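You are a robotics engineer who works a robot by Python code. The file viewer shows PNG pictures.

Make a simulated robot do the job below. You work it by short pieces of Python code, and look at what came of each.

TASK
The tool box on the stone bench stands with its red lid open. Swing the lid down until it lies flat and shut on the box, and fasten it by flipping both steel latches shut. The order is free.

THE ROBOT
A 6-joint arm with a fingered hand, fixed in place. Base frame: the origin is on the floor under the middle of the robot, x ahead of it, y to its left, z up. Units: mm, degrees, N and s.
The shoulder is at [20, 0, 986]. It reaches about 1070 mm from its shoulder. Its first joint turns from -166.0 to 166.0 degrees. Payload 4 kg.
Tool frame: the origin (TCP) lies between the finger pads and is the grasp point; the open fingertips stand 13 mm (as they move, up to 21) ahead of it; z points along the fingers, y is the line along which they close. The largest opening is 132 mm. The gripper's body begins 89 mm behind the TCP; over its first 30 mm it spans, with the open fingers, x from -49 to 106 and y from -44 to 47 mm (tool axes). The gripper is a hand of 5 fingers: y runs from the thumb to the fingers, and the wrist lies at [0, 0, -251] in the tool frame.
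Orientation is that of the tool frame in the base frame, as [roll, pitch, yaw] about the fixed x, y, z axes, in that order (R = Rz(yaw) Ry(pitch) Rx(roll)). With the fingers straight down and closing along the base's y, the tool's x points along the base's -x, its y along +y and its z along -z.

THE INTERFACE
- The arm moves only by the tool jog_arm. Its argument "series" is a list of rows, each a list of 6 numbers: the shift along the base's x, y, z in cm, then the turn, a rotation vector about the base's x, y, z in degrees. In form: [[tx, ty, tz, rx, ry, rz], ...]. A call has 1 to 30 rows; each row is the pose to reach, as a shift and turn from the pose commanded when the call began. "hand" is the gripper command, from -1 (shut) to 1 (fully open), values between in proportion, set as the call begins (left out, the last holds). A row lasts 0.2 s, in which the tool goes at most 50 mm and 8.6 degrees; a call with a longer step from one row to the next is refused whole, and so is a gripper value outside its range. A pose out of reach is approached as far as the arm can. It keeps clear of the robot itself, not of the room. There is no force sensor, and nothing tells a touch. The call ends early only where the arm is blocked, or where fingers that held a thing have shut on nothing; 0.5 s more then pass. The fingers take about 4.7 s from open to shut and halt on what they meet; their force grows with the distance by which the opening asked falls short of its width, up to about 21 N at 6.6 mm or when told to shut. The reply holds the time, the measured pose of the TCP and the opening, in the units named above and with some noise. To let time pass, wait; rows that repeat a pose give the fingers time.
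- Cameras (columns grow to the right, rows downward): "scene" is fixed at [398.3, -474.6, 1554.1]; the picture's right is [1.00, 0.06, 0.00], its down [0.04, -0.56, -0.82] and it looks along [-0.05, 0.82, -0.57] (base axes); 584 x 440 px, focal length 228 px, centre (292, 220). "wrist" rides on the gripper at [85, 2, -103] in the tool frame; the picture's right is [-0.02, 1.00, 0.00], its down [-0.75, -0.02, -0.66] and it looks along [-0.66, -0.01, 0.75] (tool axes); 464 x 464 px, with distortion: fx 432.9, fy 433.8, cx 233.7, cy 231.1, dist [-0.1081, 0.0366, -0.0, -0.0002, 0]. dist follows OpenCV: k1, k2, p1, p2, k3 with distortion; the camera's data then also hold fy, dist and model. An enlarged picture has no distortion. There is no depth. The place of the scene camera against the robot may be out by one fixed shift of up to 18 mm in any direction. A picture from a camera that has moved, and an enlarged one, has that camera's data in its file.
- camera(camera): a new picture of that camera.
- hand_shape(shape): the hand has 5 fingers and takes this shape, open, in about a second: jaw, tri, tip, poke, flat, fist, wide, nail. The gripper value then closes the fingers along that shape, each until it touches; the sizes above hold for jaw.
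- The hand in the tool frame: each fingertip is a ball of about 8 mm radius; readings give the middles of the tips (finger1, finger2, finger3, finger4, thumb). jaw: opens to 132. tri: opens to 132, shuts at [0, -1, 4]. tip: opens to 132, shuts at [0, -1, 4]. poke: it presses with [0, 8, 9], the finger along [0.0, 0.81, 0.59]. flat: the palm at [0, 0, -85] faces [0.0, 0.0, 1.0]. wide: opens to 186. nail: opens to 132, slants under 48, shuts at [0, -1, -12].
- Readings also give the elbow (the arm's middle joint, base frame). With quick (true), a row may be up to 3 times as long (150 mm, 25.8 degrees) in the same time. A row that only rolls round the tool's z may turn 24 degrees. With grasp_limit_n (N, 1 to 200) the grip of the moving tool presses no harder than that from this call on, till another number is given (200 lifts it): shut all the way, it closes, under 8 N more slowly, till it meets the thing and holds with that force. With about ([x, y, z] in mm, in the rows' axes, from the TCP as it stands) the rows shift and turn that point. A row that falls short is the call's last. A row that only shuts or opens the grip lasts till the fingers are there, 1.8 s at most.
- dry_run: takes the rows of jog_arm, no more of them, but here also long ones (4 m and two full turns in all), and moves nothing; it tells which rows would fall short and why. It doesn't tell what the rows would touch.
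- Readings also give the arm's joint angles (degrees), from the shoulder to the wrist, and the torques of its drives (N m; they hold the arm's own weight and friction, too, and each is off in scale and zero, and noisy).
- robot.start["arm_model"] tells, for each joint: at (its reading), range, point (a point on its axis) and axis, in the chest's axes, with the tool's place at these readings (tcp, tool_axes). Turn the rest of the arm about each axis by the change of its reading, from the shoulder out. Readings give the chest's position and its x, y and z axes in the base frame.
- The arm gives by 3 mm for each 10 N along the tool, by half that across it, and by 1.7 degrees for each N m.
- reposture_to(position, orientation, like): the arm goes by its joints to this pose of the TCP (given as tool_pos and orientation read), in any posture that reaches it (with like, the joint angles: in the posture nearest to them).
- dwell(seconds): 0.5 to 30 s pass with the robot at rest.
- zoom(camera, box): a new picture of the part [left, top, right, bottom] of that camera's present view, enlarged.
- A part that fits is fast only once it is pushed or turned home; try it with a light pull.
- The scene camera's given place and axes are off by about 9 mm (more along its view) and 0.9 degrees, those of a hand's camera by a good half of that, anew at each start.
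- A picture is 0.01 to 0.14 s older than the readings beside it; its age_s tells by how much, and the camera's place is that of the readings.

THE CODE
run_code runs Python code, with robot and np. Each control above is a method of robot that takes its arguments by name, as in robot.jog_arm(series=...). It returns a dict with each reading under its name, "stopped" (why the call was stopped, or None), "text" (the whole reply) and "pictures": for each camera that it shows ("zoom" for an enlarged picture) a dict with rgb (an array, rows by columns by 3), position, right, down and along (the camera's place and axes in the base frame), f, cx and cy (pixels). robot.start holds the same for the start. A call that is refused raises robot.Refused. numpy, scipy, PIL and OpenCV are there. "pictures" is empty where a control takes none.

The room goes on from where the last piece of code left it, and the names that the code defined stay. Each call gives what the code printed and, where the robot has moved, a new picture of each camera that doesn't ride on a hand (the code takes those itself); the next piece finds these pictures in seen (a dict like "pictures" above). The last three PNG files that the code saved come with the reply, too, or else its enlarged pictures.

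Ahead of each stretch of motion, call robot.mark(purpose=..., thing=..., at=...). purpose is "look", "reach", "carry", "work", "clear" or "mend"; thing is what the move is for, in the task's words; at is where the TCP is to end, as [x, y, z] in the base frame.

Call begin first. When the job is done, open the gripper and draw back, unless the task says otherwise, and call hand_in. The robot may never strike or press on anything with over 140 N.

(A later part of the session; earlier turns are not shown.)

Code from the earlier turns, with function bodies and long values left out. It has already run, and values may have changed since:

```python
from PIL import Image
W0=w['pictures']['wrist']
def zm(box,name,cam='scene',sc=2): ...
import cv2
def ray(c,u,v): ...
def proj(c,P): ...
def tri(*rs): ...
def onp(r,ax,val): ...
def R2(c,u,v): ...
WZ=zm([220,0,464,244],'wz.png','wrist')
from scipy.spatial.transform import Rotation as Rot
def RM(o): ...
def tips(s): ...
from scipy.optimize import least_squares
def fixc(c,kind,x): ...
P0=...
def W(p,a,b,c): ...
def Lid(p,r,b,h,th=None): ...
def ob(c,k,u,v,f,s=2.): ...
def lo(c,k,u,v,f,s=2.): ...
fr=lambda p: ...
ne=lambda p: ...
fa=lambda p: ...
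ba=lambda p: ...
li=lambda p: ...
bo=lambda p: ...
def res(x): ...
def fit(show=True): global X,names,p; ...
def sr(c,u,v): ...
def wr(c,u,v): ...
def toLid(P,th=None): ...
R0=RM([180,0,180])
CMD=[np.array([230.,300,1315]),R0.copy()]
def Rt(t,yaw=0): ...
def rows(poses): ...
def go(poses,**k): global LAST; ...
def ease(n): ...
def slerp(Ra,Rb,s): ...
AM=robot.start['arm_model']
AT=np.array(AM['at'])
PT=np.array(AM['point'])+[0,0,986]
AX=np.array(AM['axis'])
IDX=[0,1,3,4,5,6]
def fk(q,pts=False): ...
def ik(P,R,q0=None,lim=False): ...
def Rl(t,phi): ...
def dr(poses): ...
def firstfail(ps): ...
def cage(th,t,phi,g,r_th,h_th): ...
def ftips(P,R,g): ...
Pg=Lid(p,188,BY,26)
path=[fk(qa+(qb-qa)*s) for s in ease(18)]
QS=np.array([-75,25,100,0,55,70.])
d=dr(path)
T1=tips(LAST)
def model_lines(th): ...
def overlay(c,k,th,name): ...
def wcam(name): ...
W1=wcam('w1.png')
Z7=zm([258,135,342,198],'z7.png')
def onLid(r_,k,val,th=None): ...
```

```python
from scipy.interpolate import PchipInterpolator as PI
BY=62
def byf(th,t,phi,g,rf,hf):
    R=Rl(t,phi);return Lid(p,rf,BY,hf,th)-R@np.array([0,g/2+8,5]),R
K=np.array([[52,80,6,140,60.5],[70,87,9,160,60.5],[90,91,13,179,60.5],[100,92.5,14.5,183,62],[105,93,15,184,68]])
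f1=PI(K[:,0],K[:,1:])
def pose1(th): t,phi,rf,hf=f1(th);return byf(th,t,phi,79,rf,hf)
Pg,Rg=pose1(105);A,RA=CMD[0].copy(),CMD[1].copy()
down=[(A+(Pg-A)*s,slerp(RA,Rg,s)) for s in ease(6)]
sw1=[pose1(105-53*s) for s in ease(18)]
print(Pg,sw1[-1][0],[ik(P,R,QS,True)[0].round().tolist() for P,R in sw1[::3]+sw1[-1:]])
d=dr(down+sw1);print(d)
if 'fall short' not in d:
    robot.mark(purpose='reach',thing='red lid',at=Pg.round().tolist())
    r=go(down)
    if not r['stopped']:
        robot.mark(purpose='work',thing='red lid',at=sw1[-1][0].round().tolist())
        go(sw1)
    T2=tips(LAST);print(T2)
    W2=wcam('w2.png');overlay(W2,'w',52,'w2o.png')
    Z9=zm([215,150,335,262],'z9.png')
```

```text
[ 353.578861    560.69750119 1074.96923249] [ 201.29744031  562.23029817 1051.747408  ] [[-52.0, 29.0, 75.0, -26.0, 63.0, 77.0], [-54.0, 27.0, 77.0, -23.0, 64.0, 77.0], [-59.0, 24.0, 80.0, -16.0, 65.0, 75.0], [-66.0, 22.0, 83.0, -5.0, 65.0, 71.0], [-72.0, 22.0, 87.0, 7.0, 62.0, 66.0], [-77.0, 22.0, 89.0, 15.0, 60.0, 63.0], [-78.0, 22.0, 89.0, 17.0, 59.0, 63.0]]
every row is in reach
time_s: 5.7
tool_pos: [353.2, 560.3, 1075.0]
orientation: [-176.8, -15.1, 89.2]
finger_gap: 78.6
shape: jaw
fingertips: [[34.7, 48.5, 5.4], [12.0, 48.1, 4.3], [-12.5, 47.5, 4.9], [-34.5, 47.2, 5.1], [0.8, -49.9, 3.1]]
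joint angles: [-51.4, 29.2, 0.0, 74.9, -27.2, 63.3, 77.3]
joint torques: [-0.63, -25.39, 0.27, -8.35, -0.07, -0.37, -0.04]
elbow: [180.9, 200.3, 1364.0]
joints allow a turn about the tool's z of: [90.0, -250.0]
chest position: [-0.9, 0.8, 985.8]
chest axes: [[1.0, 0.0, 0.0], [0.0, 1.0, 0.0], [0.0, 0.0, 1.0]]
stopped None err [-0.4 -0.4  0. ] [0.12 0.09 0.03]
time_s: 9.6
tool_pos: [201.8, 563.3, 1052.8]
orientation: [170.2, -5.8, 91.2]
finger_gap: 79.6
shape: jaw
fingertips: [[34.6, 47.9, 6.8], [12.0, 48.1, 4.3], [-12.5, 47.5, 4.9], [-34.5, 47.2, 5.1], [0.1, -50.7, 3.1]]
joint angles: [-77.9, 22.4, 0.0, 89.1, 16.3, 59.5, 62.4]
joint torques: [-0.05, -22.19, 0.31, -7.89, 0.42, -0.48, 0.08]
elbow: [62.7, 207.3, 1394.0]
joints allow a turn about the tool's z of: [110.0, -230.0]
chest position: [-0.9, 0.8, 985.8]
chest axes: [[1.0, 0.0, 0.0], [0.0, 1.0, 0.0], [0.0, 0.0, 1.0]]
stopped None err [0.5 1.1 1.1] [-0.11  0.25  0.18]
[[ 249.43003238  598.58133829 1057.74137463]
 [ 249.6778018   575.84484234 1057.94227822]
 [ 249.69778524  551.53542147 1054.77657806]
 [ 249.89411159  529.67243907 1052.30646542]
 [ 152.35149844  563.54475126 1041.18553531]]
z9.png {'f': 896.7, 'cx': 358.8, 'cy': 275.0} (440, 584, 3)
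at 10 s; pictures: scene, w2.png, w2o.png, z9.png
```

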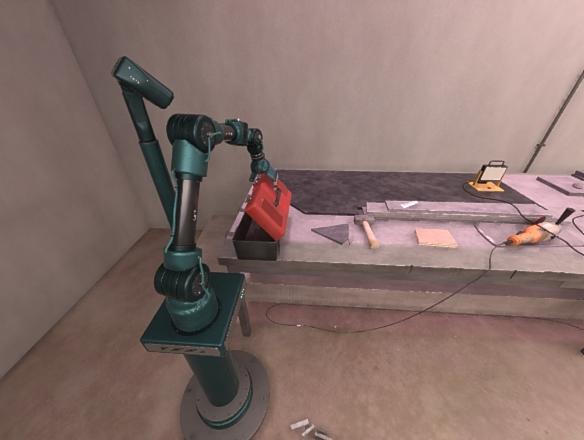

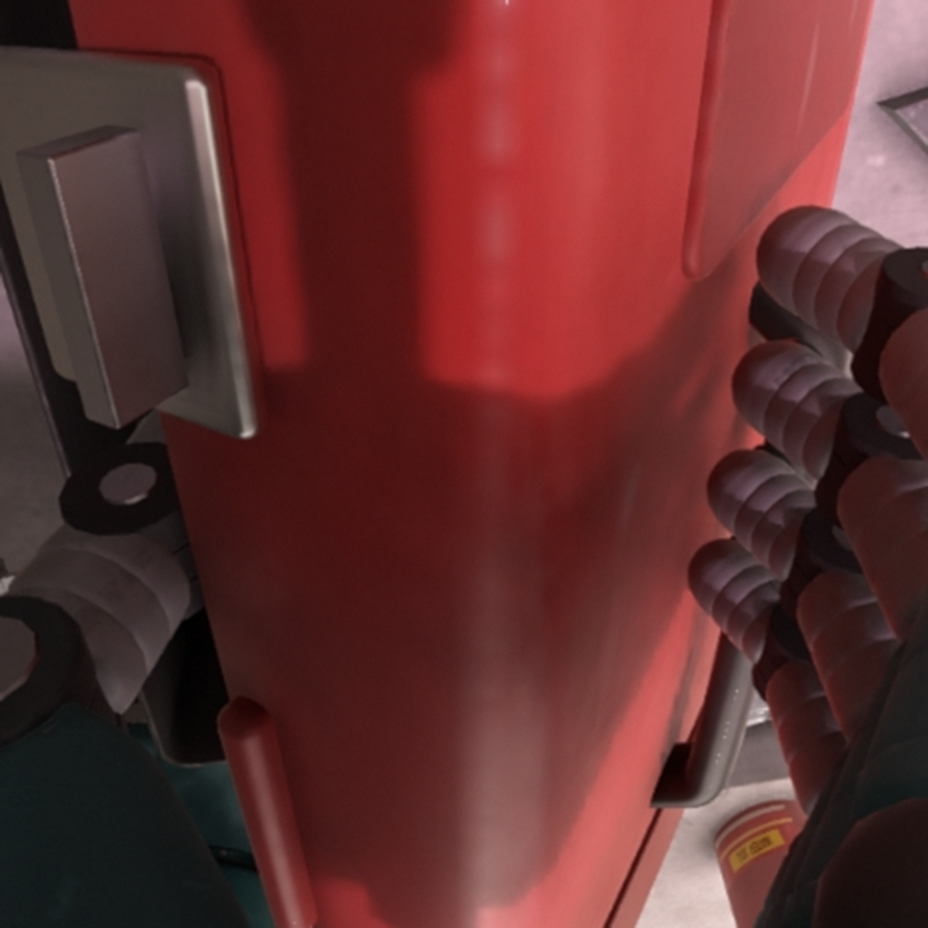

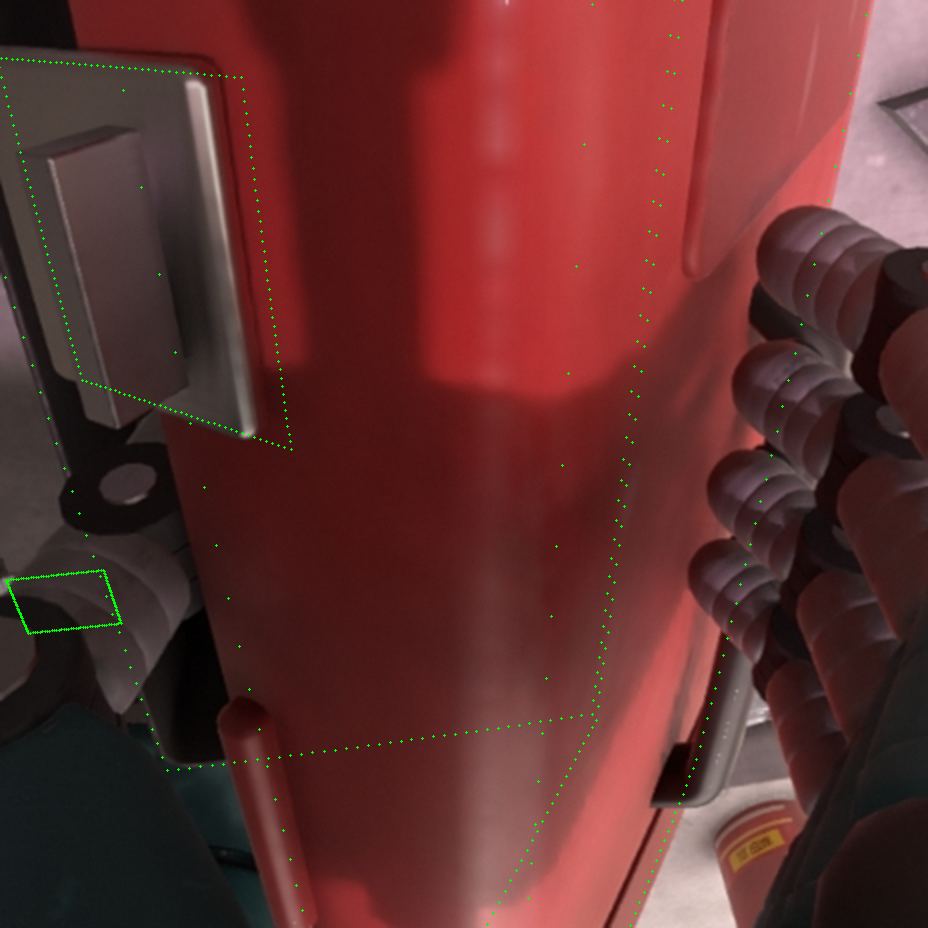

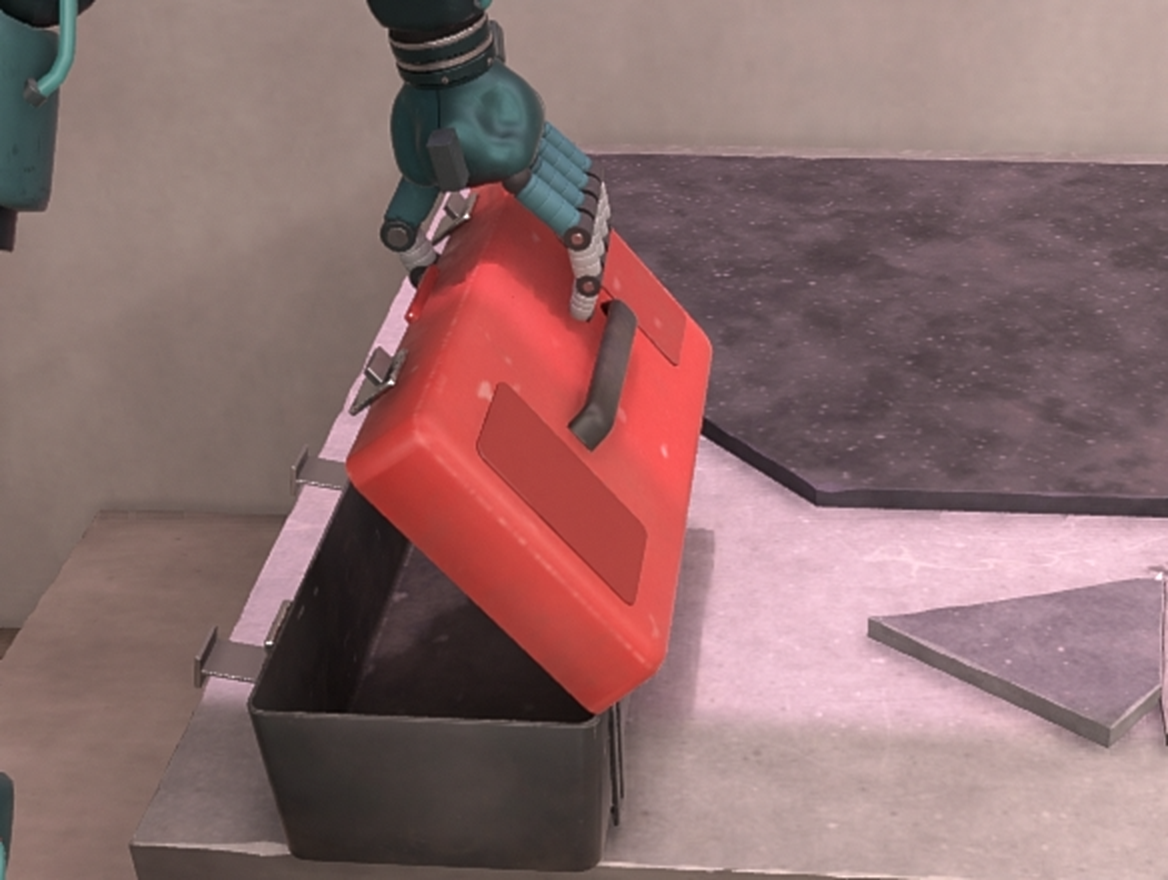

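```python
P0.update(th2=51)
L2=lambda p,r,b,h:Lid(p,r,b,h,p['th2'])
ob(W2,'w',18,154,lambda p:L2(p,p['kn'],p['bl']+p['knw'],p['n0']),5)
ob(W2,'w',50,160,lambda p:L2(p,p['kn'],p['bl']+p['knw'],p['n1']),5)
ob(W2,'w',118,428,lambda p:L2(p,p['kn'],p['bl']-p['knw'],p['n1']),5)
ob(W2,'w',87,419,lambda p:L2(p,p['kn'],p['bl']-p['knw'],p['n0']),5)
ob(W2,'w',248,438,lambda p:L2(p,p['kr'],p['bl']-p['kw'],p['k1']),6)
ob(W2,'w',197,70,lambda p:L2(p,p['kr'],p['bl']+p['kw'],p['k1']),6)
li2=lambda p:(L2(p,p['D'],-100,0),L2(p,p['D'],100,0))
for u,v in[(72,20),(170,450),(222,680)]: lo(W2,'w',u,v,li2,5)
for u,v in[(5,290),(62,465)]: lo(W2,'w',u,v,fr,3)
lo(W2,'w',210,765,ne,3)
ob(Z9,'s',349,410,lambda p:L2(p,p['kr'],-p['bl']-p['kw'],p['k0']),3)
ob(Z9,'s',582,307,lambda p:T2[3],3)
fit()
print('handle base near front',toLid(tri(wr(W2,651,805),sr(Z9,568,427))[0],p['th2']),tri(wr(W2,651,805),sr(Z9,568,427))[1])
for uv in[(568,427),(591,450),(601,309)]: print(onLid(sr(Z9,*uv),2,52,p['th2']))
for uv in[(718,790),(752,700),(695,745)]: print(onLid(wr(W2,*uv),0,108,p['th2']))
for uv in[(636,320),(620,400)]: print(onLid(sr(Z9,*uv),0,97,p['th2']))
print([toLid(t,p['th2']) for t in T2])
a=zm([238,160,286,196],'za.png');b=zm([0,180,150,330],'zb.png','wrist');c=zm([300,80,464,420],'zc.png','wrist')
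```

```text
[  4.35  -0.09  -4.43   0.32  -0.06   0.25  -2.63  -1.77 -10.9    0.7    0.08  -0.47] cost 44.19798186793639
{'xh': (286.5, 0.7), 'yc': (500.4, 0.5), 'zh': (906.0, 1.3), 'psi': (-0.3, 0.1), 'th': (105.0, 0.2), 'D': (208.8, 0.8), 'L': (199.0, 0.8), 'H': (116.2, 1.4), 'bl': (111.8, 0.4), 'kw': (19.2, 0.2), 'k0': (-12.0, 0.4), 'k1': (21.6, 0.4), 'kr': (214.0, 0.9), 'g': (2.1, 0.7), 'bh': (111.8, 0.9), 'hw': (20.0, 0.7), 'zr': (-2.4, 0.8), 'la': (-257.8, 1.1), 'lc': (-29.7, 1.7), 'lw': (15.8, 1.4), 'tw': (16.8, 0.9), 't0': (-12.7, 2.3), 't1': (10.1, 1.5), 'pa': (-213.2, 1.0), 'pc': (-1.5, 1.1), 'pw': (22.4, 0.9), 'kn': (225.4, 0.9), 'knw': (13.8, 0.2), 'n0': (9.8, 0.4), 'n1': (14.5, 0.4), 'th2': (51.0, 0.3)}
[-0.2  0.4 -0.  -0.1  0.4  0.4  1.1 -0.9  1.3  2.7  0.5  2.2 -1.8 -0.9 -1.1 -1.3 -0.1  0.2  0.  -0.4 -0.6  1.2 -0.1  0.8 -0.3 -0.5 -0.1 -0.5 -0.4  0.7 -0.3  0.5  0.1
  0.5 -0.3  0.4  1.  -0.5  1.2 -0.6  1.  -0.2  1.1 -0.5 -0.2 -0.1  0.3  0.1 -0.6 -0.1 -0.4 -0.2  1.5 -0.3 -0.3  0.6 -0.1 -0.   1.5 -0.2 -0.5 -0.2  0.   0.1  0.1  0.
  0.5  0.1  0.1 -0.4  0.1 -0.1 -0.2  0.3 -0.2 -0.2 -0.5 -0.5 -0.9 -0.8 -0.3 -0.7 -2.   0.4  0.5  0.2 -1.2  0.3  0.3 -0.9 -0.8  0.2  0.5 -1.8  0.3 -0.1  0.6  0.3  0.6
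 -0.2  0.3 -0.3  0.6  0.7  0.2  0.4  0.1  0.7  0.7 -0.4  0.5 -0.3  0.1 -0.7 -0.3 -0.2 -0.  -0.3  0.2  0.3  0.3 -0.2  0.7  0.2 -0.5  0.6 -0.6  1.  -0.9  0.5  0.9  0.6
  0.6 -0.4  0.4  0.   0.1  0.3 -0.3  0.3  0.9 -0.9 -1.2  0.8  0.9  0.4 -0.3 -0.7 -0.1  0.1  0.4  0.4 -0.3  0.3 -0.7 -0.3  0.3 -0.5 -0.3  0.3  0.   0.  -1.2]
handle base near front [115.8 -81.   55.3] [0.1, 0.1]
[113.4 -74.3  52. ]
[ 93.1 -73.3  52. ]
[112.8  81.   52. ]
[108.  -72.1  71.8]
[108.  -31.5  73.7]
[108.  -57.1  62.4]
[97.  67.1 71. ]
[ 97.  -41.8  73.5]
[array([141.6,  98. ,  66.3]), array([141.5,  75.3,  66.7]), array([138.9,  51. ,  64.8]), array([136.8,  29.1,  63.5]), array([189.7,  62.5, -19.4])]
za.png {'f': 2777.0, 'cx': 657.0, 'cy': 731.0} (440, 584, 3)
zb.png {'f': 1271.9, 'cx': 710.9, 'cy': 159.0} (464, 464, 3)
zc.png {'f': 566.1, 'cx': 138.2, 'cy': 205.4} (464, 464, 3)
at 10 s; pictures: za.png, zb.png, zc.png
```

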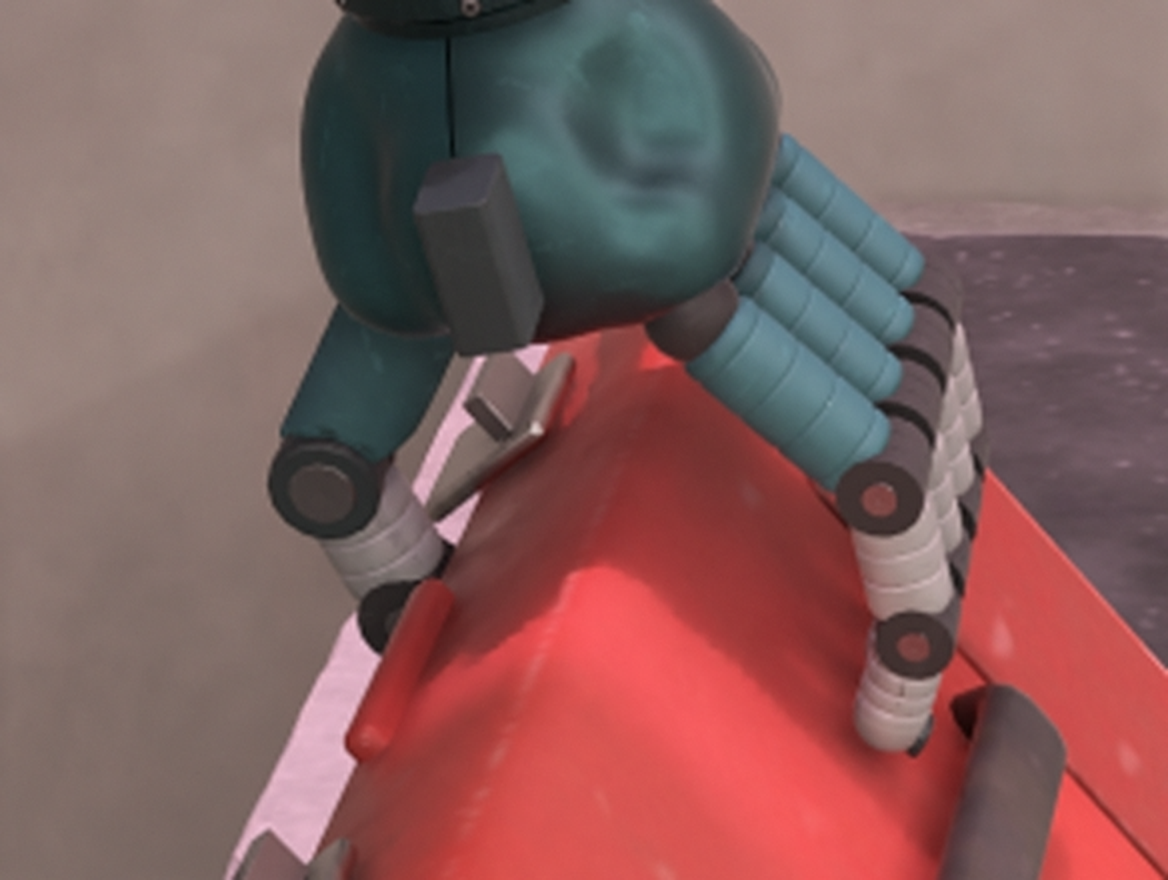

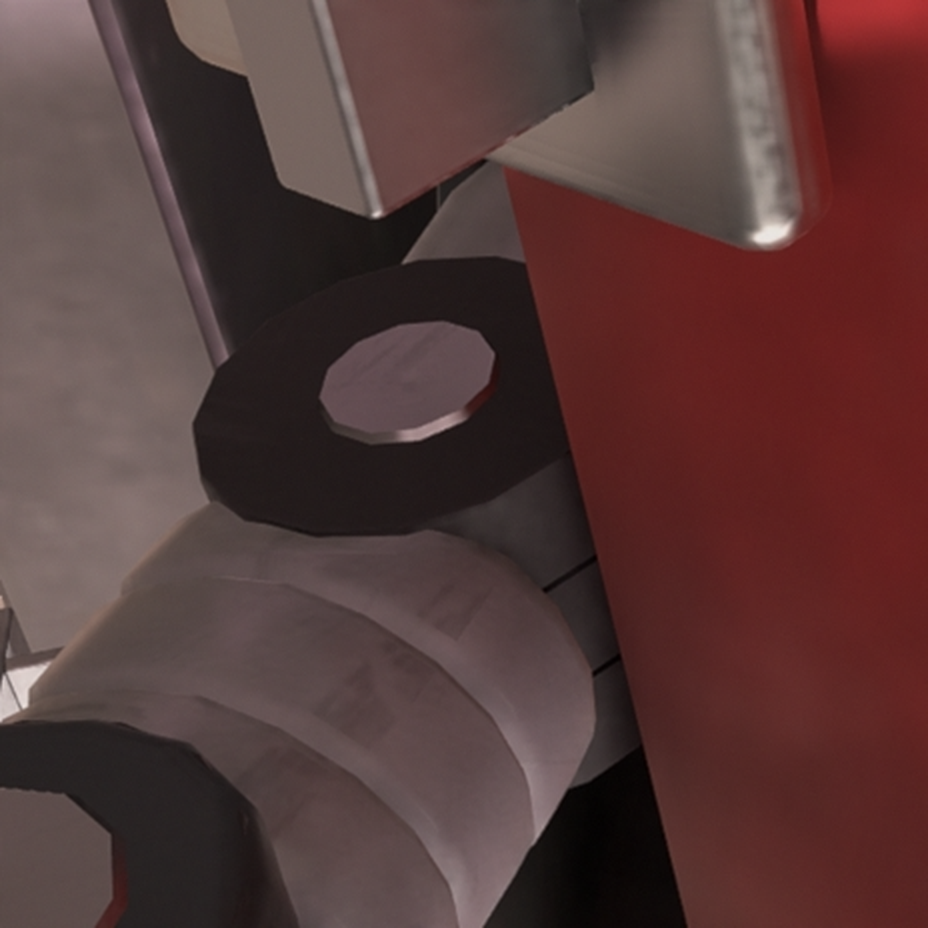

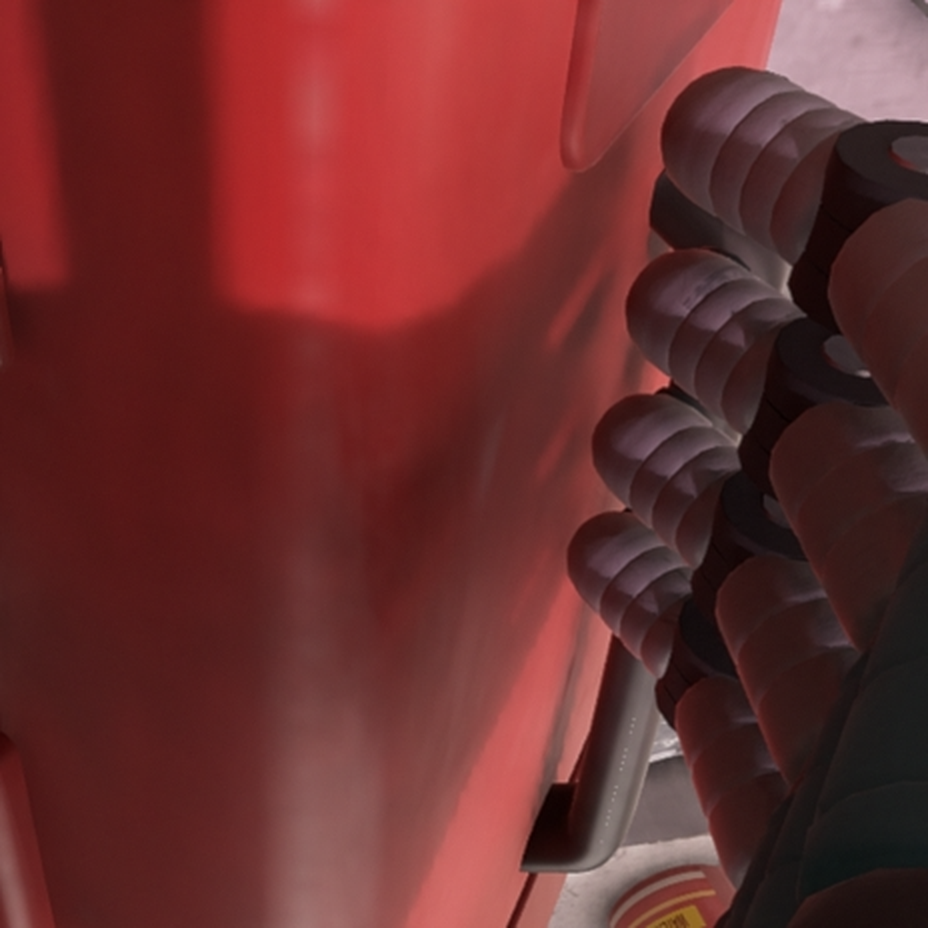

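```python
def intool(c,uv,P,R,x):
    o,d=wr(c,*uv);o=R.T@(o-P);d=R.T@d;return (o+d*(x-o[0])/d[0]).round(1)
Ps,Rs=np.array(robot.start['tool_pos']),R0
print('open',intool(W0,(50,447),Ps,Rs,0),intool(W0,(22,473),Ps,Rs,12),intool(W0,(33,640),Ps,Rs,14))
Ps,Rs=np.array([364.9,539.1,1153.7]),RM([-176.9,-15.1,89.2])
print('79',intool(W1,(197,450),Ps,Rs,0),intool(W1,(131,483),Ps,Rs,12),intool(W1,(-10,660),Ps,Rs,14),intool(W1,(256,450),Ps,Rs,0))
def Rz(a): return Rot.from_euler('z',a,degrees=True).as_matrix()
for yaw,t in[(30,63),(30,66),(35,64),(40,62),(30,68)]:
    R=Rz(yaw)@Rl(t,0)
    for tip in([77,563,918],[62,563,912]):
        P=np.array(tip)-R@[0,-76,3];print(yaw,t,ik(P,R,QS,True)[0].round(1),[toLid(f,0).tolist() for f in ftips(P,R,132)[[0,3]]])
```

```text
open [  0.  -74.3   3.1] [ 12.  -66.7 -17.5] [ 14.  -51.7 -49.4]
79 [  0.  -49.    2.6] [ 12.  -50.7 -19.4] [ 14.  -57.2 -52.3] [  0.  -38.7   2.5]
30 63 [-92.7  27.5 102.3  28.9  33.4  43. ] [[111.2, 159.7, 78.3], [76.0, 99.2, 78.3]]
30 63 [-94.3  28.  102.8  29.3  33.2  44.6] [[126.2, 159.6, 72.3], [91.0, 99.1, 72.3]]
30 66 [-91.   28.  100.9  26.1  36.   42.7] [[108.4, 161.3, 71.2], [73.1, 100.9, 71.2]]
30 66 [-92.6  28.3 101.4  26.4  35.7  44.3] [[123.4, 161.2, 65.2], [88.1, 100.8, 65.2]]
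35 64 [-91.6  27.2 102.6  25.7  32.5  39.2] [[119.2, 168.5, 76.0], [78.8, 111.4, 76.0]]
35 64 [-93.2  27.6 103.   26.1  32.2  40.8] [[134.2, 168.5, 70.0], [93.8, 111.3, 70.0]]
40 62 [-92.   26.3 104.4  25.   28.8  35.9] [[130.7, 174.5, 80.6], [85.4, 121.1, 80.6]]
40 62 [-93.7  26.7 104.9  25.5  28.5  37.5] [[145.7, 174.5, 74.6], [100.4, 121.0, 74.6]]
30 68 [-89.9  28.3  99.9  24.2  37.8  42.6] [[106.7, 162.3, 66.3], [71.4, 101.9, 66.3]]
30 68 [-91.5  28.6 100.5  24.5  37.4  44.2] [[121.7, 162.2, 60.3], [86.4, 101.8, 60.3]]
at 10 s; pictures: none, as the robot has not moved
```

```python
from scipy.optimize import brentq
def tl(P,th):
    t=np.radians(th);s,co=np.sin(np.radians(p['psi'])),np.cos(np.radians(p['psi']))
    d=np.atleast_2d(P)-[p['xh'],p['yc'],p['zh']];a=d[:,0]*co+d[:,1]*s;b=-d[:,0]*s+d[:,1]*co;c=d[:,2]
    return np.c_[-a*np.cos(t)+c*np.sin(t),b,a*np.sin(t)+c*np.cos(t)]
def sdbox(Q,lo_,hi):
    c=(np.array(lo_)+hi)/2;h=(np.array(hi)-lo_)/2;q=abs(Q-c)-h
    return np.linalg.norm(np.maximum(q,0),axis=1)+np.minimum(q.max(1),0)
def thumbpts(g):
    k=(g-79)/53;k2=.65*k+.35*k*k;i1=np.radians(4.5-24.7*k2);i2=np.radians(11-36*k2)
    a=np.array([0,-(g/2+9.7),2.8]);b=a-22*np.array([0,np.sin(i1),np.cos(i1)]);c=b-34*np.array([0,np.sin(i2),np.cos(i2)])
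    return np.r_[np.linspace(a,b,12),np.linspace(b,c,12)[1:]]
def fingpts(g):
    return np.array([[x,g/2+8+dy,5-dz] for x in(35,12,-12,-35) for dy,dz in[(0,0),(4,9),(8,18),(10,45)]])
def fclear(P,R,g,th):
    Q=tl(P+fingpts(g)@R.T,th)
    return sdbox(Q,[0,-199,0],[p['D'],199,54.5]).min()-8,sdbox(Q,[97,-77,0],[112,77,70]).min()-4-8
def pose_contact(th,R,g,b,s):
    tp=thumbpts(g);u=R@(tp[0]-tp[11])/22;n=np.cross(u,[0,1,0]);n/=np.linalg.norm(n)
    ball=Lid(p,p['D'],b,0,th)+s*u-10.5*n
    al=np.degrees(np.arctan2(n[2],n[0]))+th
    return ball-R@tp[0],al
def fastik(P,R,q):
    q=q.copy()
    for _ in range(12):
        Rr=np.eye(3);t=np.zeros(3);O=[];Z=[]
        for qi,i in zip(q,IDX):
            O.append(Rr@PT[i]+t);a=AX[i]/np.linalg.norm(AX[i]);Z.append(Rr@a)
            Ri=cv2.Rodrigues(a*np.radians(qi-AT[i]))[0];t=t+Rr@(PT[i]-Ri@PT[i]);Rr=Rr@Ri
        Pc=Rr@(np.array(AM['tcp'])+[0,0,986])+t;e=np.r_[P-Pc,Rot.from_matrix(R@(Rr@R0).T).as_rotvec()]
        if abs(e).max()<1e-7:break
        Z=np.array(Z);J=np.c_[np.cross(Z,Pc-np.array(O)),Z].T;q+=np.clip(np.degrees(np.linalg.solve(J,e)),-20,20)
    return q
def Rv(v): return Rz(v[0])@Rl(v[1],v[2])
print(pose_contact(51,CMD[1],79,62.5,26),CMD[0])
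v0=np.array([0,80,6,79,62.]);out=[]
for th,s in[(45,24),(38,22),(31,20),(24,18),(17,16),(11,14),(6,11)]:
    def f(v):
        R=Rv(v);P,al=pose_contact(th,R,v[3],v[4],s);q=fastik(P,R,QS);c=fclear(P,R,v[3],th)
        h=lambda x:max(x,0)
        return np.r_[(v-v0)*[.03,.03,.05,.05,.3],h(45-al)*.12,3*h(-89-q[0]),3*h(21.5-q[1]),1.5*h(4-c[0]),1.5*h(4-c[1])]
    v0=least_squares(f,v0+[5,-3,0,0,0],diff_step=1e-4,bounds=([-90,20,-40,65,54],[90,100,40,125,66]),max_nfev=40).x
    R=Rv(v0);P,al=pose_contact(th,R,v0[3],v0[4],s)
    print(th,v0.round(1),round(al),fastik(P,R,QS).round(1),np.round(fclear(P,R,v0[3],th),1))
```

```text
(array([ 199.71742203,  565.94233594, 1051.88575328]), 65.52468461167061) [ 201.29744031  562.23029817 1051.747408  ]
45 [ 2.2 72.6  5.4 80.8 62. ] 66 [-84.7  22.9  91.2  29.1  54.4  56.2] [ 4.  15.8]
38 [ 4.5 67.7  5.9 82.5 62. ] 63 [-89.   23.   94.9  33.5  48.5  55.4] [ 4.  13.4]
31 [23.1 64.7  6.4 99.9 62.3] 49 [-89.   21.5 100.1  25.9  38.5  44.7] [4. 4.]
24 [ 27.4  64.2   7.9 109.1  62.9] 37 [-89.   21.5 103.5  22.   33.   44.2] [4. 4.]
17 [ 28.9  62.9  11.  112.6  63.4] 27 [-89.1  21.3 108.   19.   25.6  45.5] [3.8 7.3]
11 [ 43.7  58.2   9.9 114.6  63.8] 20 [-89.1  21.4 112.2  15.1  15.8  34.6] [ 3.9 35.9]
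6 [ 57.8  53.3   7.2 108.5  64.8] 16 [-89.1  21.4 116.7  11.7   6.1  23.9] [ 3.9 55.9]
at 10 s; pictures: none, as the robot has not moved
```

```python
G=108
ths=np.array([51,44,37,30,23,16,9,3.]);ss=np.array([26,23,21,19,17,14,10,3.])
def f(x):
    V=np.r_[[[0,80,6]],x.reshape(-1,3)];r=[(np.diff(V,axis=0)*.04).ravel(),(np.diff(V,2,axis=0)*.15).ravel()];h=lambda x:max(x,0)
    for v,th,s in zip(V[1:],ths[1:],ss[1:]):
        R=Rv(v);P,al=pose_contact(th,R,G,62,s);q=fastik(P,R,QS);c=fclear(P,R,G,th)
        r.append([h(40-al)*.08,3*h(-89-q[0]),3*h(21.3-q[1]),h(3.5-c[0]),h(4-c[1])])
    return np.concatenate(r)
x0=np.array([[7,74,6],[14,69,6],[22,65,6],[28,63,7],[35,61,8],[43,59,8],[50,58,7]],float)
V=np.r_[[[0,80,6]],least_squares(f,x0.ravel(),diff_step=1e-4,max_nfev=25).x.reshape(-1,3)]
for v,th,s in zip(V,ths,ss):
    R=Rv(v);P,al=pose_contact(th,R,G,62,s);tp=P+thumbpts(G)@R.T
    print(th,v.round(1),round(al),P.round(1),fastik(P,R,QS).round(1),np.round(fclear(P,R,G,th),1),'ball',tp[0].round(1),tl(tp[[0,11,22]],th).round().tolist())
```

```text
51.0 [ 0. 80.  6.] 54 [ 208.6  565.4 1055.7] [-77.4  22.8  88.   17.   60.1  61.5] [21.   8.9] ball [ 146.3  565.7 1041.9] [[194.0, 65.0, -24.0], [212.0, 62.0, -11.0], [240.0, 59.0, 8.0]]
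44.0 [ 7.8 73.6  6.1] 53 [ 189.4  574.  1047.5] [-82.7  22.4  91.3  24.   53.5  53. ] [21.  10.5] ball [ 129.6  566.  1026.9] [[197.0, 65.0, -22.0], [214.0, 62.0, -9.0], [242.0, 58.0, 11.0]]
37.0 [15.4 68.2  6.4] 50 [ 170.5  581.9 1035.4] [-86.7  21.8  95.8  26.7  45.6  48.2] [16.2  9. ] ball [ 114.4  566.8 1009.2] [[200.0, 66.0, -21.0], [216.0, 62.0, -7.0], [242.0, 56.0, 14.0]]
30.0 [22.3 64.6  7.1] 45 [ 152.8  588.7 1019.7] [-89.   21.3 100.5  25.7  37.9  45.6] [10.6  3.9] ball [100.5 567.7 989.9] [[203.0, 66.0, -21.0], [218.0, 61.0, -5.0], [242.0, 53.0, 18.0]]
23.0 [28.1 63.9  8.4] 36 [137.7 594.1 999.8] [-89.1  21.2 104.5  21.3  31.6  44.1] [3.3 3.9] ball [ 88.1 568.1 969.3] [[208.0, 67.0, -19.0], [220.0, 61.0, -2.0], [240.0, 51.0, 24.0]]
16.0 [35.1 60.9 10.6] 28 [123.4 599.2 982. ] [-89.3  20.7 109.9  17.6  21.9  40.8] [ 2.1 16.4] ball [ 78.6 568.4 948.6] [[212.0, 67.0, -16.0], [222.0, 59.0, 2.0], [237.0, 46.0, 29.0]]
9.0 [48.8 56.7  9.1] 20 [106.4 606.3 965.1] [-89.2  20.9 114.4  13.8  12.4  30.9] [ 2.6 39.1] ball [ 72.  567.7 927.8] [[216.0, 66.0, -12.0], [222.0, 57.0, 7.0], [233.0, 41.0, 35.0]]
3.0 [60.6 54.   6. ] 13 [ 93.2 608.2 952.2] [-89.   21.3 117.4  10.8   6.3  21.9] [ 5.9 54.6] ball [ 68.4 564.8 912.6] [[218.0, 63.0, -5.0], [223.0, 53.0, 14.0], [229.0, 36.0, 43.0]]
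at 10 s; pictures: none, as the robot has not moved
```

```python
V2=V.copy();V2[5]=[35,61.8,9.5];V2[6]=[46,58.3,8];V2[7]=[55,56,5.5]
ths2=np.r_[ths,0.5];V2=np.r_[V2,[[58,56.5,4.5]]];ss2=np.r_[ss,0];bs=np.array([59,60,61,62,62,62,62,62,62.]);dx=np.array([1,1,1,1,1,1,1,0,-6.]);dz=np.array([0,0,0,0,0,0,0,0,5.])
f2=PI(ths2[::-1],np.c_[V2,ss2,bs,dx,dz][::-1])
sw2=[]
for i,e in enumerate(ease(24)):
    th=51-50.5*e;v=f2(th);g=min(G,79.5+(i+1)*5.6);R=Rv(v);P,al=pose_contact(th,R,g,v[4],v[3]);P=P+[v[5],0,v[6]];sw2.append((P,R))
    print(round(th,1),P.round(1),fastik(P,R,QS).round(1)[:2],np.round(fclear(P,R,g,th),1),(P+R@thumbpts(g)[0]).round(1))
d=dr(sw2);print(d)
if 'fall short' not in d:
    robot.mark(purpose='work',thing='red lid',at=sw2[-1][0].round().tolist())
    go(sw2,hand=G/66-1)
    T3=tips(LAST);print(T3)
    W3=wcam('w3.png');overlay(W3,'w',0,'w3o.png')
    Z10=zm([205,170,325,262],'z10.png')
```

```text
50.7 [ 202.1  562.8 1052.3] [-78.1  22.3] [ 4.7 10.6] [ 151.1  562.8 1040.3]
50.0 [ 201.8  563.7 1052.2] [-78.6  22.3] [9.5 8.8] [ 148.3  562.9 1039. ]
48.8 [ 200.3  565.3 1051.7] [-79.4  22.3] [14.4  8. ] [ 144.4  563.2 1036.9]
47.3 [ 197.7  567.4 1050.8] [-80.4  22.3] [18.9  8.6] [ 139.5  563.4 1033.9]
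45.3 [ 194.   570.2 1049.3] [-81.7  22.2] [22.1 10.3] [ 133.8  563.7 1030. ]
43.1 [ 188.   573.1 1046.2] [-83.1  22.1] [21.1 10.5] [ 128.6  564.2 1024.8]
40.6 [ 181.2  576.4 1042.2] [-84.7  21.9] [19.5 10.2] [ 123.1  564.9 1018.6]
37.9 [ 173.9  579.9 1037.2] [-86.2  21.8] [17.6  9.4] [ 117.3  565.6 1011.6]
35.0 [ 166.3  583.3 1031.4] [-87.4  21.6] [15.4  7.9] [ 111.3  566.4 1003.9]
32.0 [ 158.6  586.8 1024.8] [-88.5  21.4] [13.1  5.9] [105.4 567.3 995.5]
28.9 [ 151.2  589.6 1016.7] [-89.   21.3] [9.9 2.5] [ 99.4 567.8 986.7]
25.8 [ 144.4  592.  1007.7] [-89.   21.2] [6.4 1.2] [ 93.7 568.  977.5]
22.6 [137.9 594.4 998.7] [-89.   21.2] [3.3 4.3] [ 88.5 568.1 968.1]
19.5 [131.7 596.6 990.2] [-89.   21.1] [1.5 9.5] [ 84.  568.2 958.9]
16.5 [125.8 598.8 982.3] [-89.2  21.2] [ 0.5 14.7] [ 80.2 568.1 949.9]
13.6 [119.8 601.3 974.8] [-89.4  21.3] [-0.2 21.3] [ 77.1 568.  941.2]
10.9 [114.  603.7 968. ] [-89.7  21.5] [-0.2 28.7] [ 74.7 567.7 933. ]
8.4 [108.9 605.3 961.9] [-89.9  21.7] [ 0.5 34.7] [ 72.8 567.2 925.8]
6.2 [104.4 606.  957.1] [-90.1  21.8] [ 1.4 39.3] [ 71.1 566.3 920. ]
4.2 [100.5 606.3 953. ] [-90.4  22. ] [ 2.4 42.9] [ 69.6 565.3 915.3]
2.7 [ 97.5 606.6 949.4] [-90.4  22.2] [ 2.6 45.6] [ 68.2 564.5 911.5]
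1.5 [ 93.4 606.8 948.4] [-90.6  22.2] [ 4.3 48.6] [ 65.1 563.9 910.7]
0.8 [ 90.3 607.  948.4] [-90.8  22.2] [ 5.9 50.8] [ 62.6 563.5 910.8]
0.5 [ 89.2 607.  948.3] [-90.9  22.3] [ 6.4 51.5] [ 61.7 563.4 910.9]
would fall short: row 19, 20, 21, 22, 23, 24 (row 19: the arm would meet the robot's body; short by 5.0 mm and 2.0 degrees; no clear posture reaches the last pose from here; it does with the tool turned by [-13.0, 7.0, 1.0] degrees about the base axes)
at 10 s; pictures: scene
```

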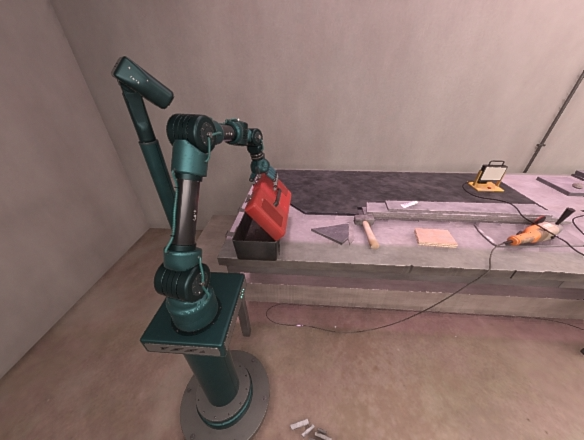

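```python
V2[4]=[29,63.3,7.5];V2[5]=[38,60.8,8];V2[6]=[50,57.8,6];V2[7]=[59,56.5,4];V2[8]=[62,57.5,3]
f2=PI(ths2[::-1],np.c_[V2,ss2,bs,dx,dz][::-1])
sw2=[]
for i,e in enumerate(ease(24)):
    th=51-50.5*e;v=f2(th);g=min(G,79.5+(i+1)*5.6);R=Rv(v);P,al=pose_contact(th,R,g,v[4],v[3]);P=P+[v[5],0,v[6]];sw2.append((P,R))
    if i>8: print(round(th,1),P.round(1),fastik(P,R,QS).round(1)[:2],np.round(fclear(P,R,g,th),1),(P+R@thumbpts(g)[0]).round(1))
d=dr(sw2);print(d)
if 'fall short' not in d:
    robot.mark(purpose='work',thing='red lid',at=sw2[-1][0].round().tolist())
    go(sw2,hand=G/66-1)
    T3=tips(LAST);print(T3)
    W3=wcam('w3.png');overlay(W3,'w',0,'w3o.png')
    Z10=zm([205,170,325,262],'z10.png')
```

```text
32.0 [ 158.7  586.7 1024.7] [-88.4  21.4] [13.   5.6] [105.3 567.3 995.5]
28.9 [ 151.2  589.7 1016.8] [-89.1  21.3] [10.   2.8] [ 99.4 567.7 986.7]
25.8 [ 144.2  592.3 1008. ] [-89.4  21.3] [6.5 2.3] [ 93.8 567.9 977.4]
22.6 [137.3 595.  999.2] [-89.6  21.4] [3.3 6.2] [ 88.7 568.  968. ]
19.5 [130.5 597.9 991. ] [-89.7  21.4] [ 1.3 12.9] [ 84.3 568.1 958.8]
16.5 [123.9 600.8 983.1] [-89.8  21.3] [ 0.  20.6] [ 80.4 568.1 949.8]
13.6 [117.4 603.5 975.6] [-89.9  21.4] [-0.8 28.1] [ 77.3 568.  941.1]
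10.9 [111.2 606.  968.6] [-90.1  21.6] [-1.2 35.9] [ 74.8 567.7 932.9]
8.4 [106.  607.6 962.2] [-90.1  21.9] [-0.8 42.1] [ 72.8 567.1 925.8]
6.2 [101.4 608.3 957.1] [-90.1  22. ] [ 0.6 46.9] [ 71.  566.2 920. ]
4.2 [ 97.6 608.6 952.8] [-90.1  22.1] [ 2.1 50.5] [ 69.5 565.3 915.4]
2.7 [ 94.5 608.8 949.1] [-90.1  22.3] [ 2.3 53.2] [ 68.1 564.5 911.6]
1.5 [ 90.5 609.1 947.9] [-90.2  22.4] [ 3.6 56.3] [ 65.1 563.9 910.8]
0.8 [ 87.4 609.3 947.7] [-90.4  22.5] [ 5.  58.6] [ 62.6 563.5 911. ]
0.5 [ 86.3 609.4 947.6] [-90.4  22.5] [ 5.4 59.4] [ 61.7 563.4 911. ]
would fall short: row 17, 18, 19, 20, 21, 22, 23, 24 (row 17: the arm would meet the robot's body; short by 9.0 mm and 4.0 degrees; no clear posture reaches the last pose from here; it does with the tool turned by [-13.0, 7.0, 1.0] degrees about the base axes)
at 10 s; pictures: scene
```

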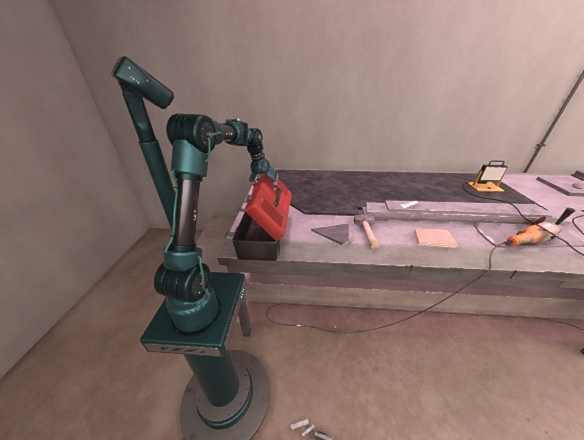

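```python
V2=np.r_[V,[[64,55.5,6.5]]];V2[5]=[36,61,10.2];V2[6]=[48.8,57,9];V2[7]=[60,54.8,6.5]
f2=PI(ths2[::-1],np.c_[V2,ss2,bs,dx,dz][::-1])
sw2=[]
for i,e in enumerate(ease(24)):
    th=51-50.5*e;v=f2(th);g=min(G,79.5+(i+1)*5.6);R=Rv(v);P,al=pose_contact(th,R,g,v[4],v[3]);P=P+[v[5],0,v[6]];sw2.append((P,R))
    if i>8: print(round(th,1),P.round(1),fastik(P,R,QS).round(1)[:2],np.round(fclear(P,R,g,th),1),(P+R@thumbpts(g)[0]).round(1))
d=dr(sw2);print(d)
if 'fall short' not in d:
    robot.mark(purpose='work',thing='red lid',at=sw2[-1][0].round().tolist())
    go(sw2,hand=G/66-1)
    T3=tips(LAST);print(T3)
    W3=wcam('w3.png');overlay(W3,'w',0,'w3o.png')
    Z10=zm([205,170,325,262],'z10.png')
```

```text
32.0 [ 158.6  586.8 1024.8] [-88.5  21.4] [13.1  5.9] [105.4 567.3 995.5]
28.9 [ 151.2  589.6 1016.7] [-89.   21.3] [9.9 2.5] [ 99.4 567.8 986.7]
25.8 [ 144.4  592.  1007.7] [-89.   21.2] [6.4 1.1] [ 93.7 567.9 977.5]
22.6 [137.8 594.5 998.7] [-88.9  21.2] [3.3 4.3] [ 88.5 568.1 968.1]
19.5 [131.3 597.  990.6] [-89.   20.9] [ 2.  10.5] [ 83.9 568.3 959. ]
16.5 [124.9 599.5 983.1] [-89.1  20.8] [ 1.7 16.9] [ 80.1 568.4 950. ]
13.6 [118.4 602.3 975.9] [-89.2  20.8] [ 1.4 24.6] [ 77.  568.3 941.3]
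10.9 [111.9 605.  969.4] [-89.2  20.9] [ 1.8 33.2] [ 74.5 568.  933.3]
8.4 [106.1 606.8 963.4] [-89.  21.] [ 2.2 40.5] [ 72.5 567.5 926.1]
6.2 [101.  607.7 958.6] [-89.1  21.2] [ 3.2 46.3] [ 70.8 566.5 920.4]
4.2 [ 96.5 608.1 954.5] [-89.   21.3] [ 4.3 51. ] [ 69.3 565.5 915.7]
2.7 [ 93.  608.4 951. ] [-88.5  21.4] [ 4.4 54.8] [ 68.  564.6 912. ]
1.5 [ 88.6 608.7 950.1] [-88.1  21.3] [ 6.  58.7] [ 64.9 563.9 911.3]
0.8 [ 85.3 608.9 950. ] [-88.   21.3] [ 7.5 61.5] [ 62.5 563.5 911.6]
0.5 [ 84.2 609.  950. ] [-87.9  21.3] [ 8.  62.5] [ 61.6 563.4 911.6]
every row is in reach
time_s: 14.8
tool_pos: [85.5, 609.9, 950.5]
orientation: [145.4, -5.4, 157.8]
finger_gap: 107.6
shape: jaw
fingertips: [[35.1, 62.0, 5.3], [12.5, 61.9, 5.2], [-11.4, 61.9, 5.5], [-35.3, 62.2, 5.2], [0.5, -63.9, 2.4]]
joint angles: [-87.8, 21.3, 0.0, 116.8, 7.1, 7.4, 18.6]
joint torques: [-0.05, -19.65, 0.12, -6.6, 0.27, -0.86, 0.04]
elbow: [28.6, 201.6, 1393.2]
joints allow a turn about the tool's z of: [150.0, -190.0]
chest position: [-0.9, 0.8, 985.8]
chest axes: [[1.0, 0.0, 0.0], [0.0, 1.0, 0.0], [0.0, 0.0, 1.0]]
stopped None err [1.3 0.9 0.5] [-0.05  0.07  0.11]
[[ 76.25368359 672.04438941 984.51000585]
 [ 97.03516188 663.41339038 982.40857393]
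 [119.10811252 654.58957845 979.91354027]
 [141.20351099 645.65533311 978.07979365]
 [ 62.3464844  564.01103117 912.45611409]]
z10.png {'f': 1091.6, 'cx': 421.1, 'cy': 239.1} (440, 584, 3)
at 15 s; pictures: scene, w3.png, w3o.png, z10.png
```

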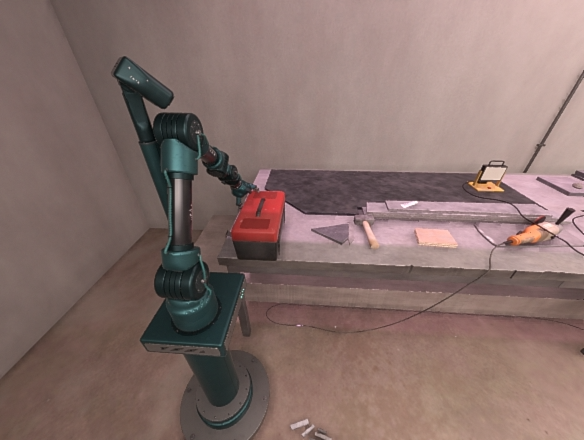

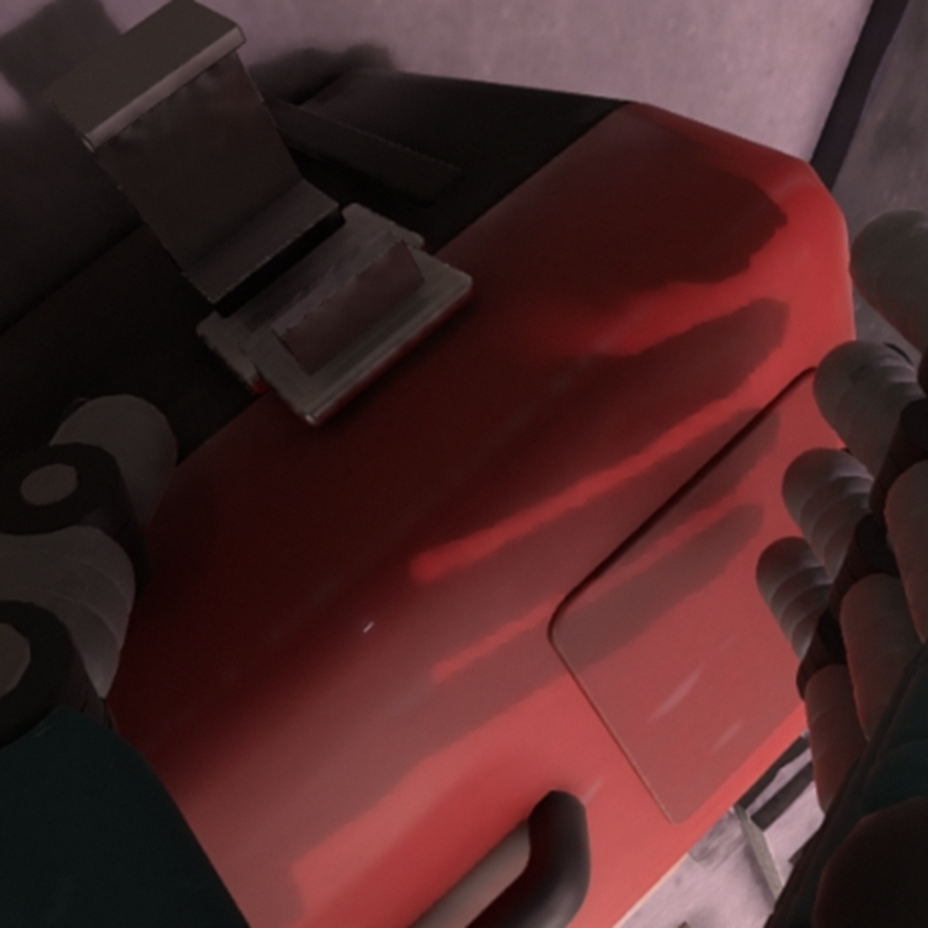

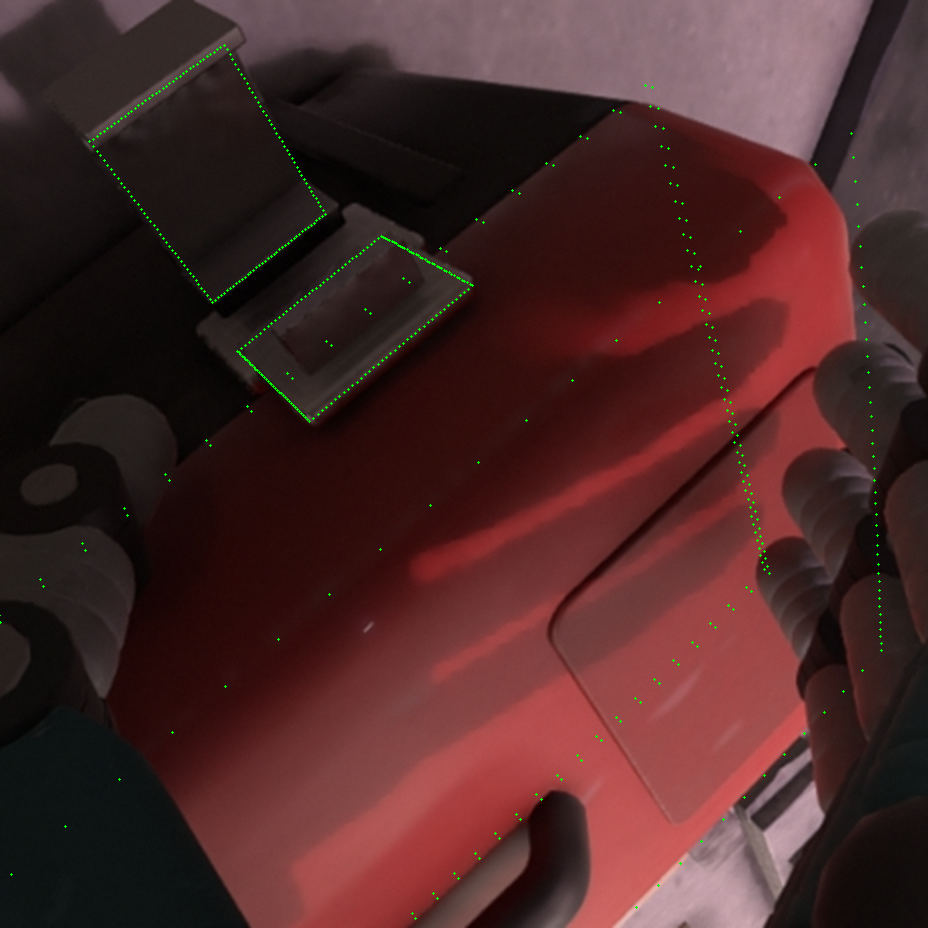

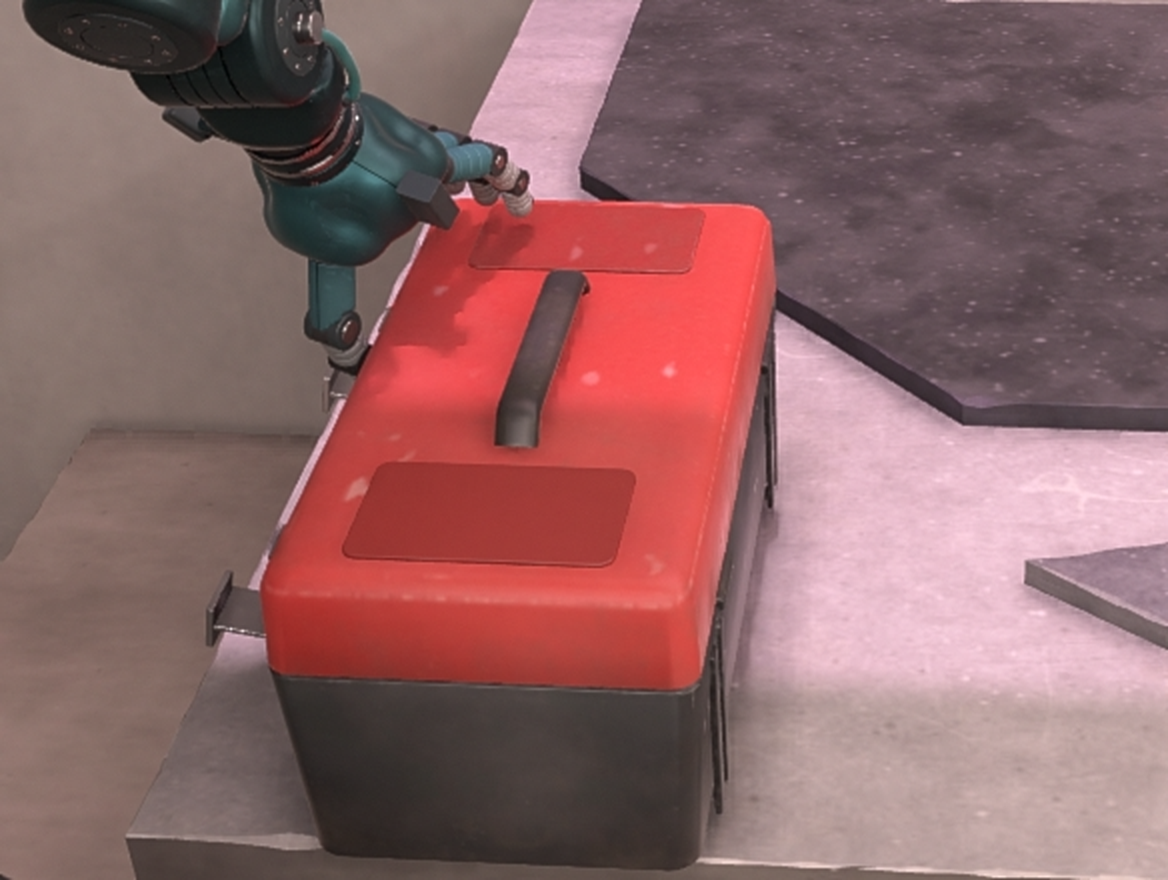

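```python
def bright(c,name,g=.55):
    im=(255*(c['rgb']/255.)**g).astype(np.uint8);im=Image.fromarray(im);im.resize((im.width*2,im.height*2),Image.LANCZOS).save(name)
WL=robot.zoom(camera='wrist',box=[15,0,245,230])['pictures']['zoom'];bright(WL,'wl.png')
```

```text
at 15 s; pictures: wl.png
```

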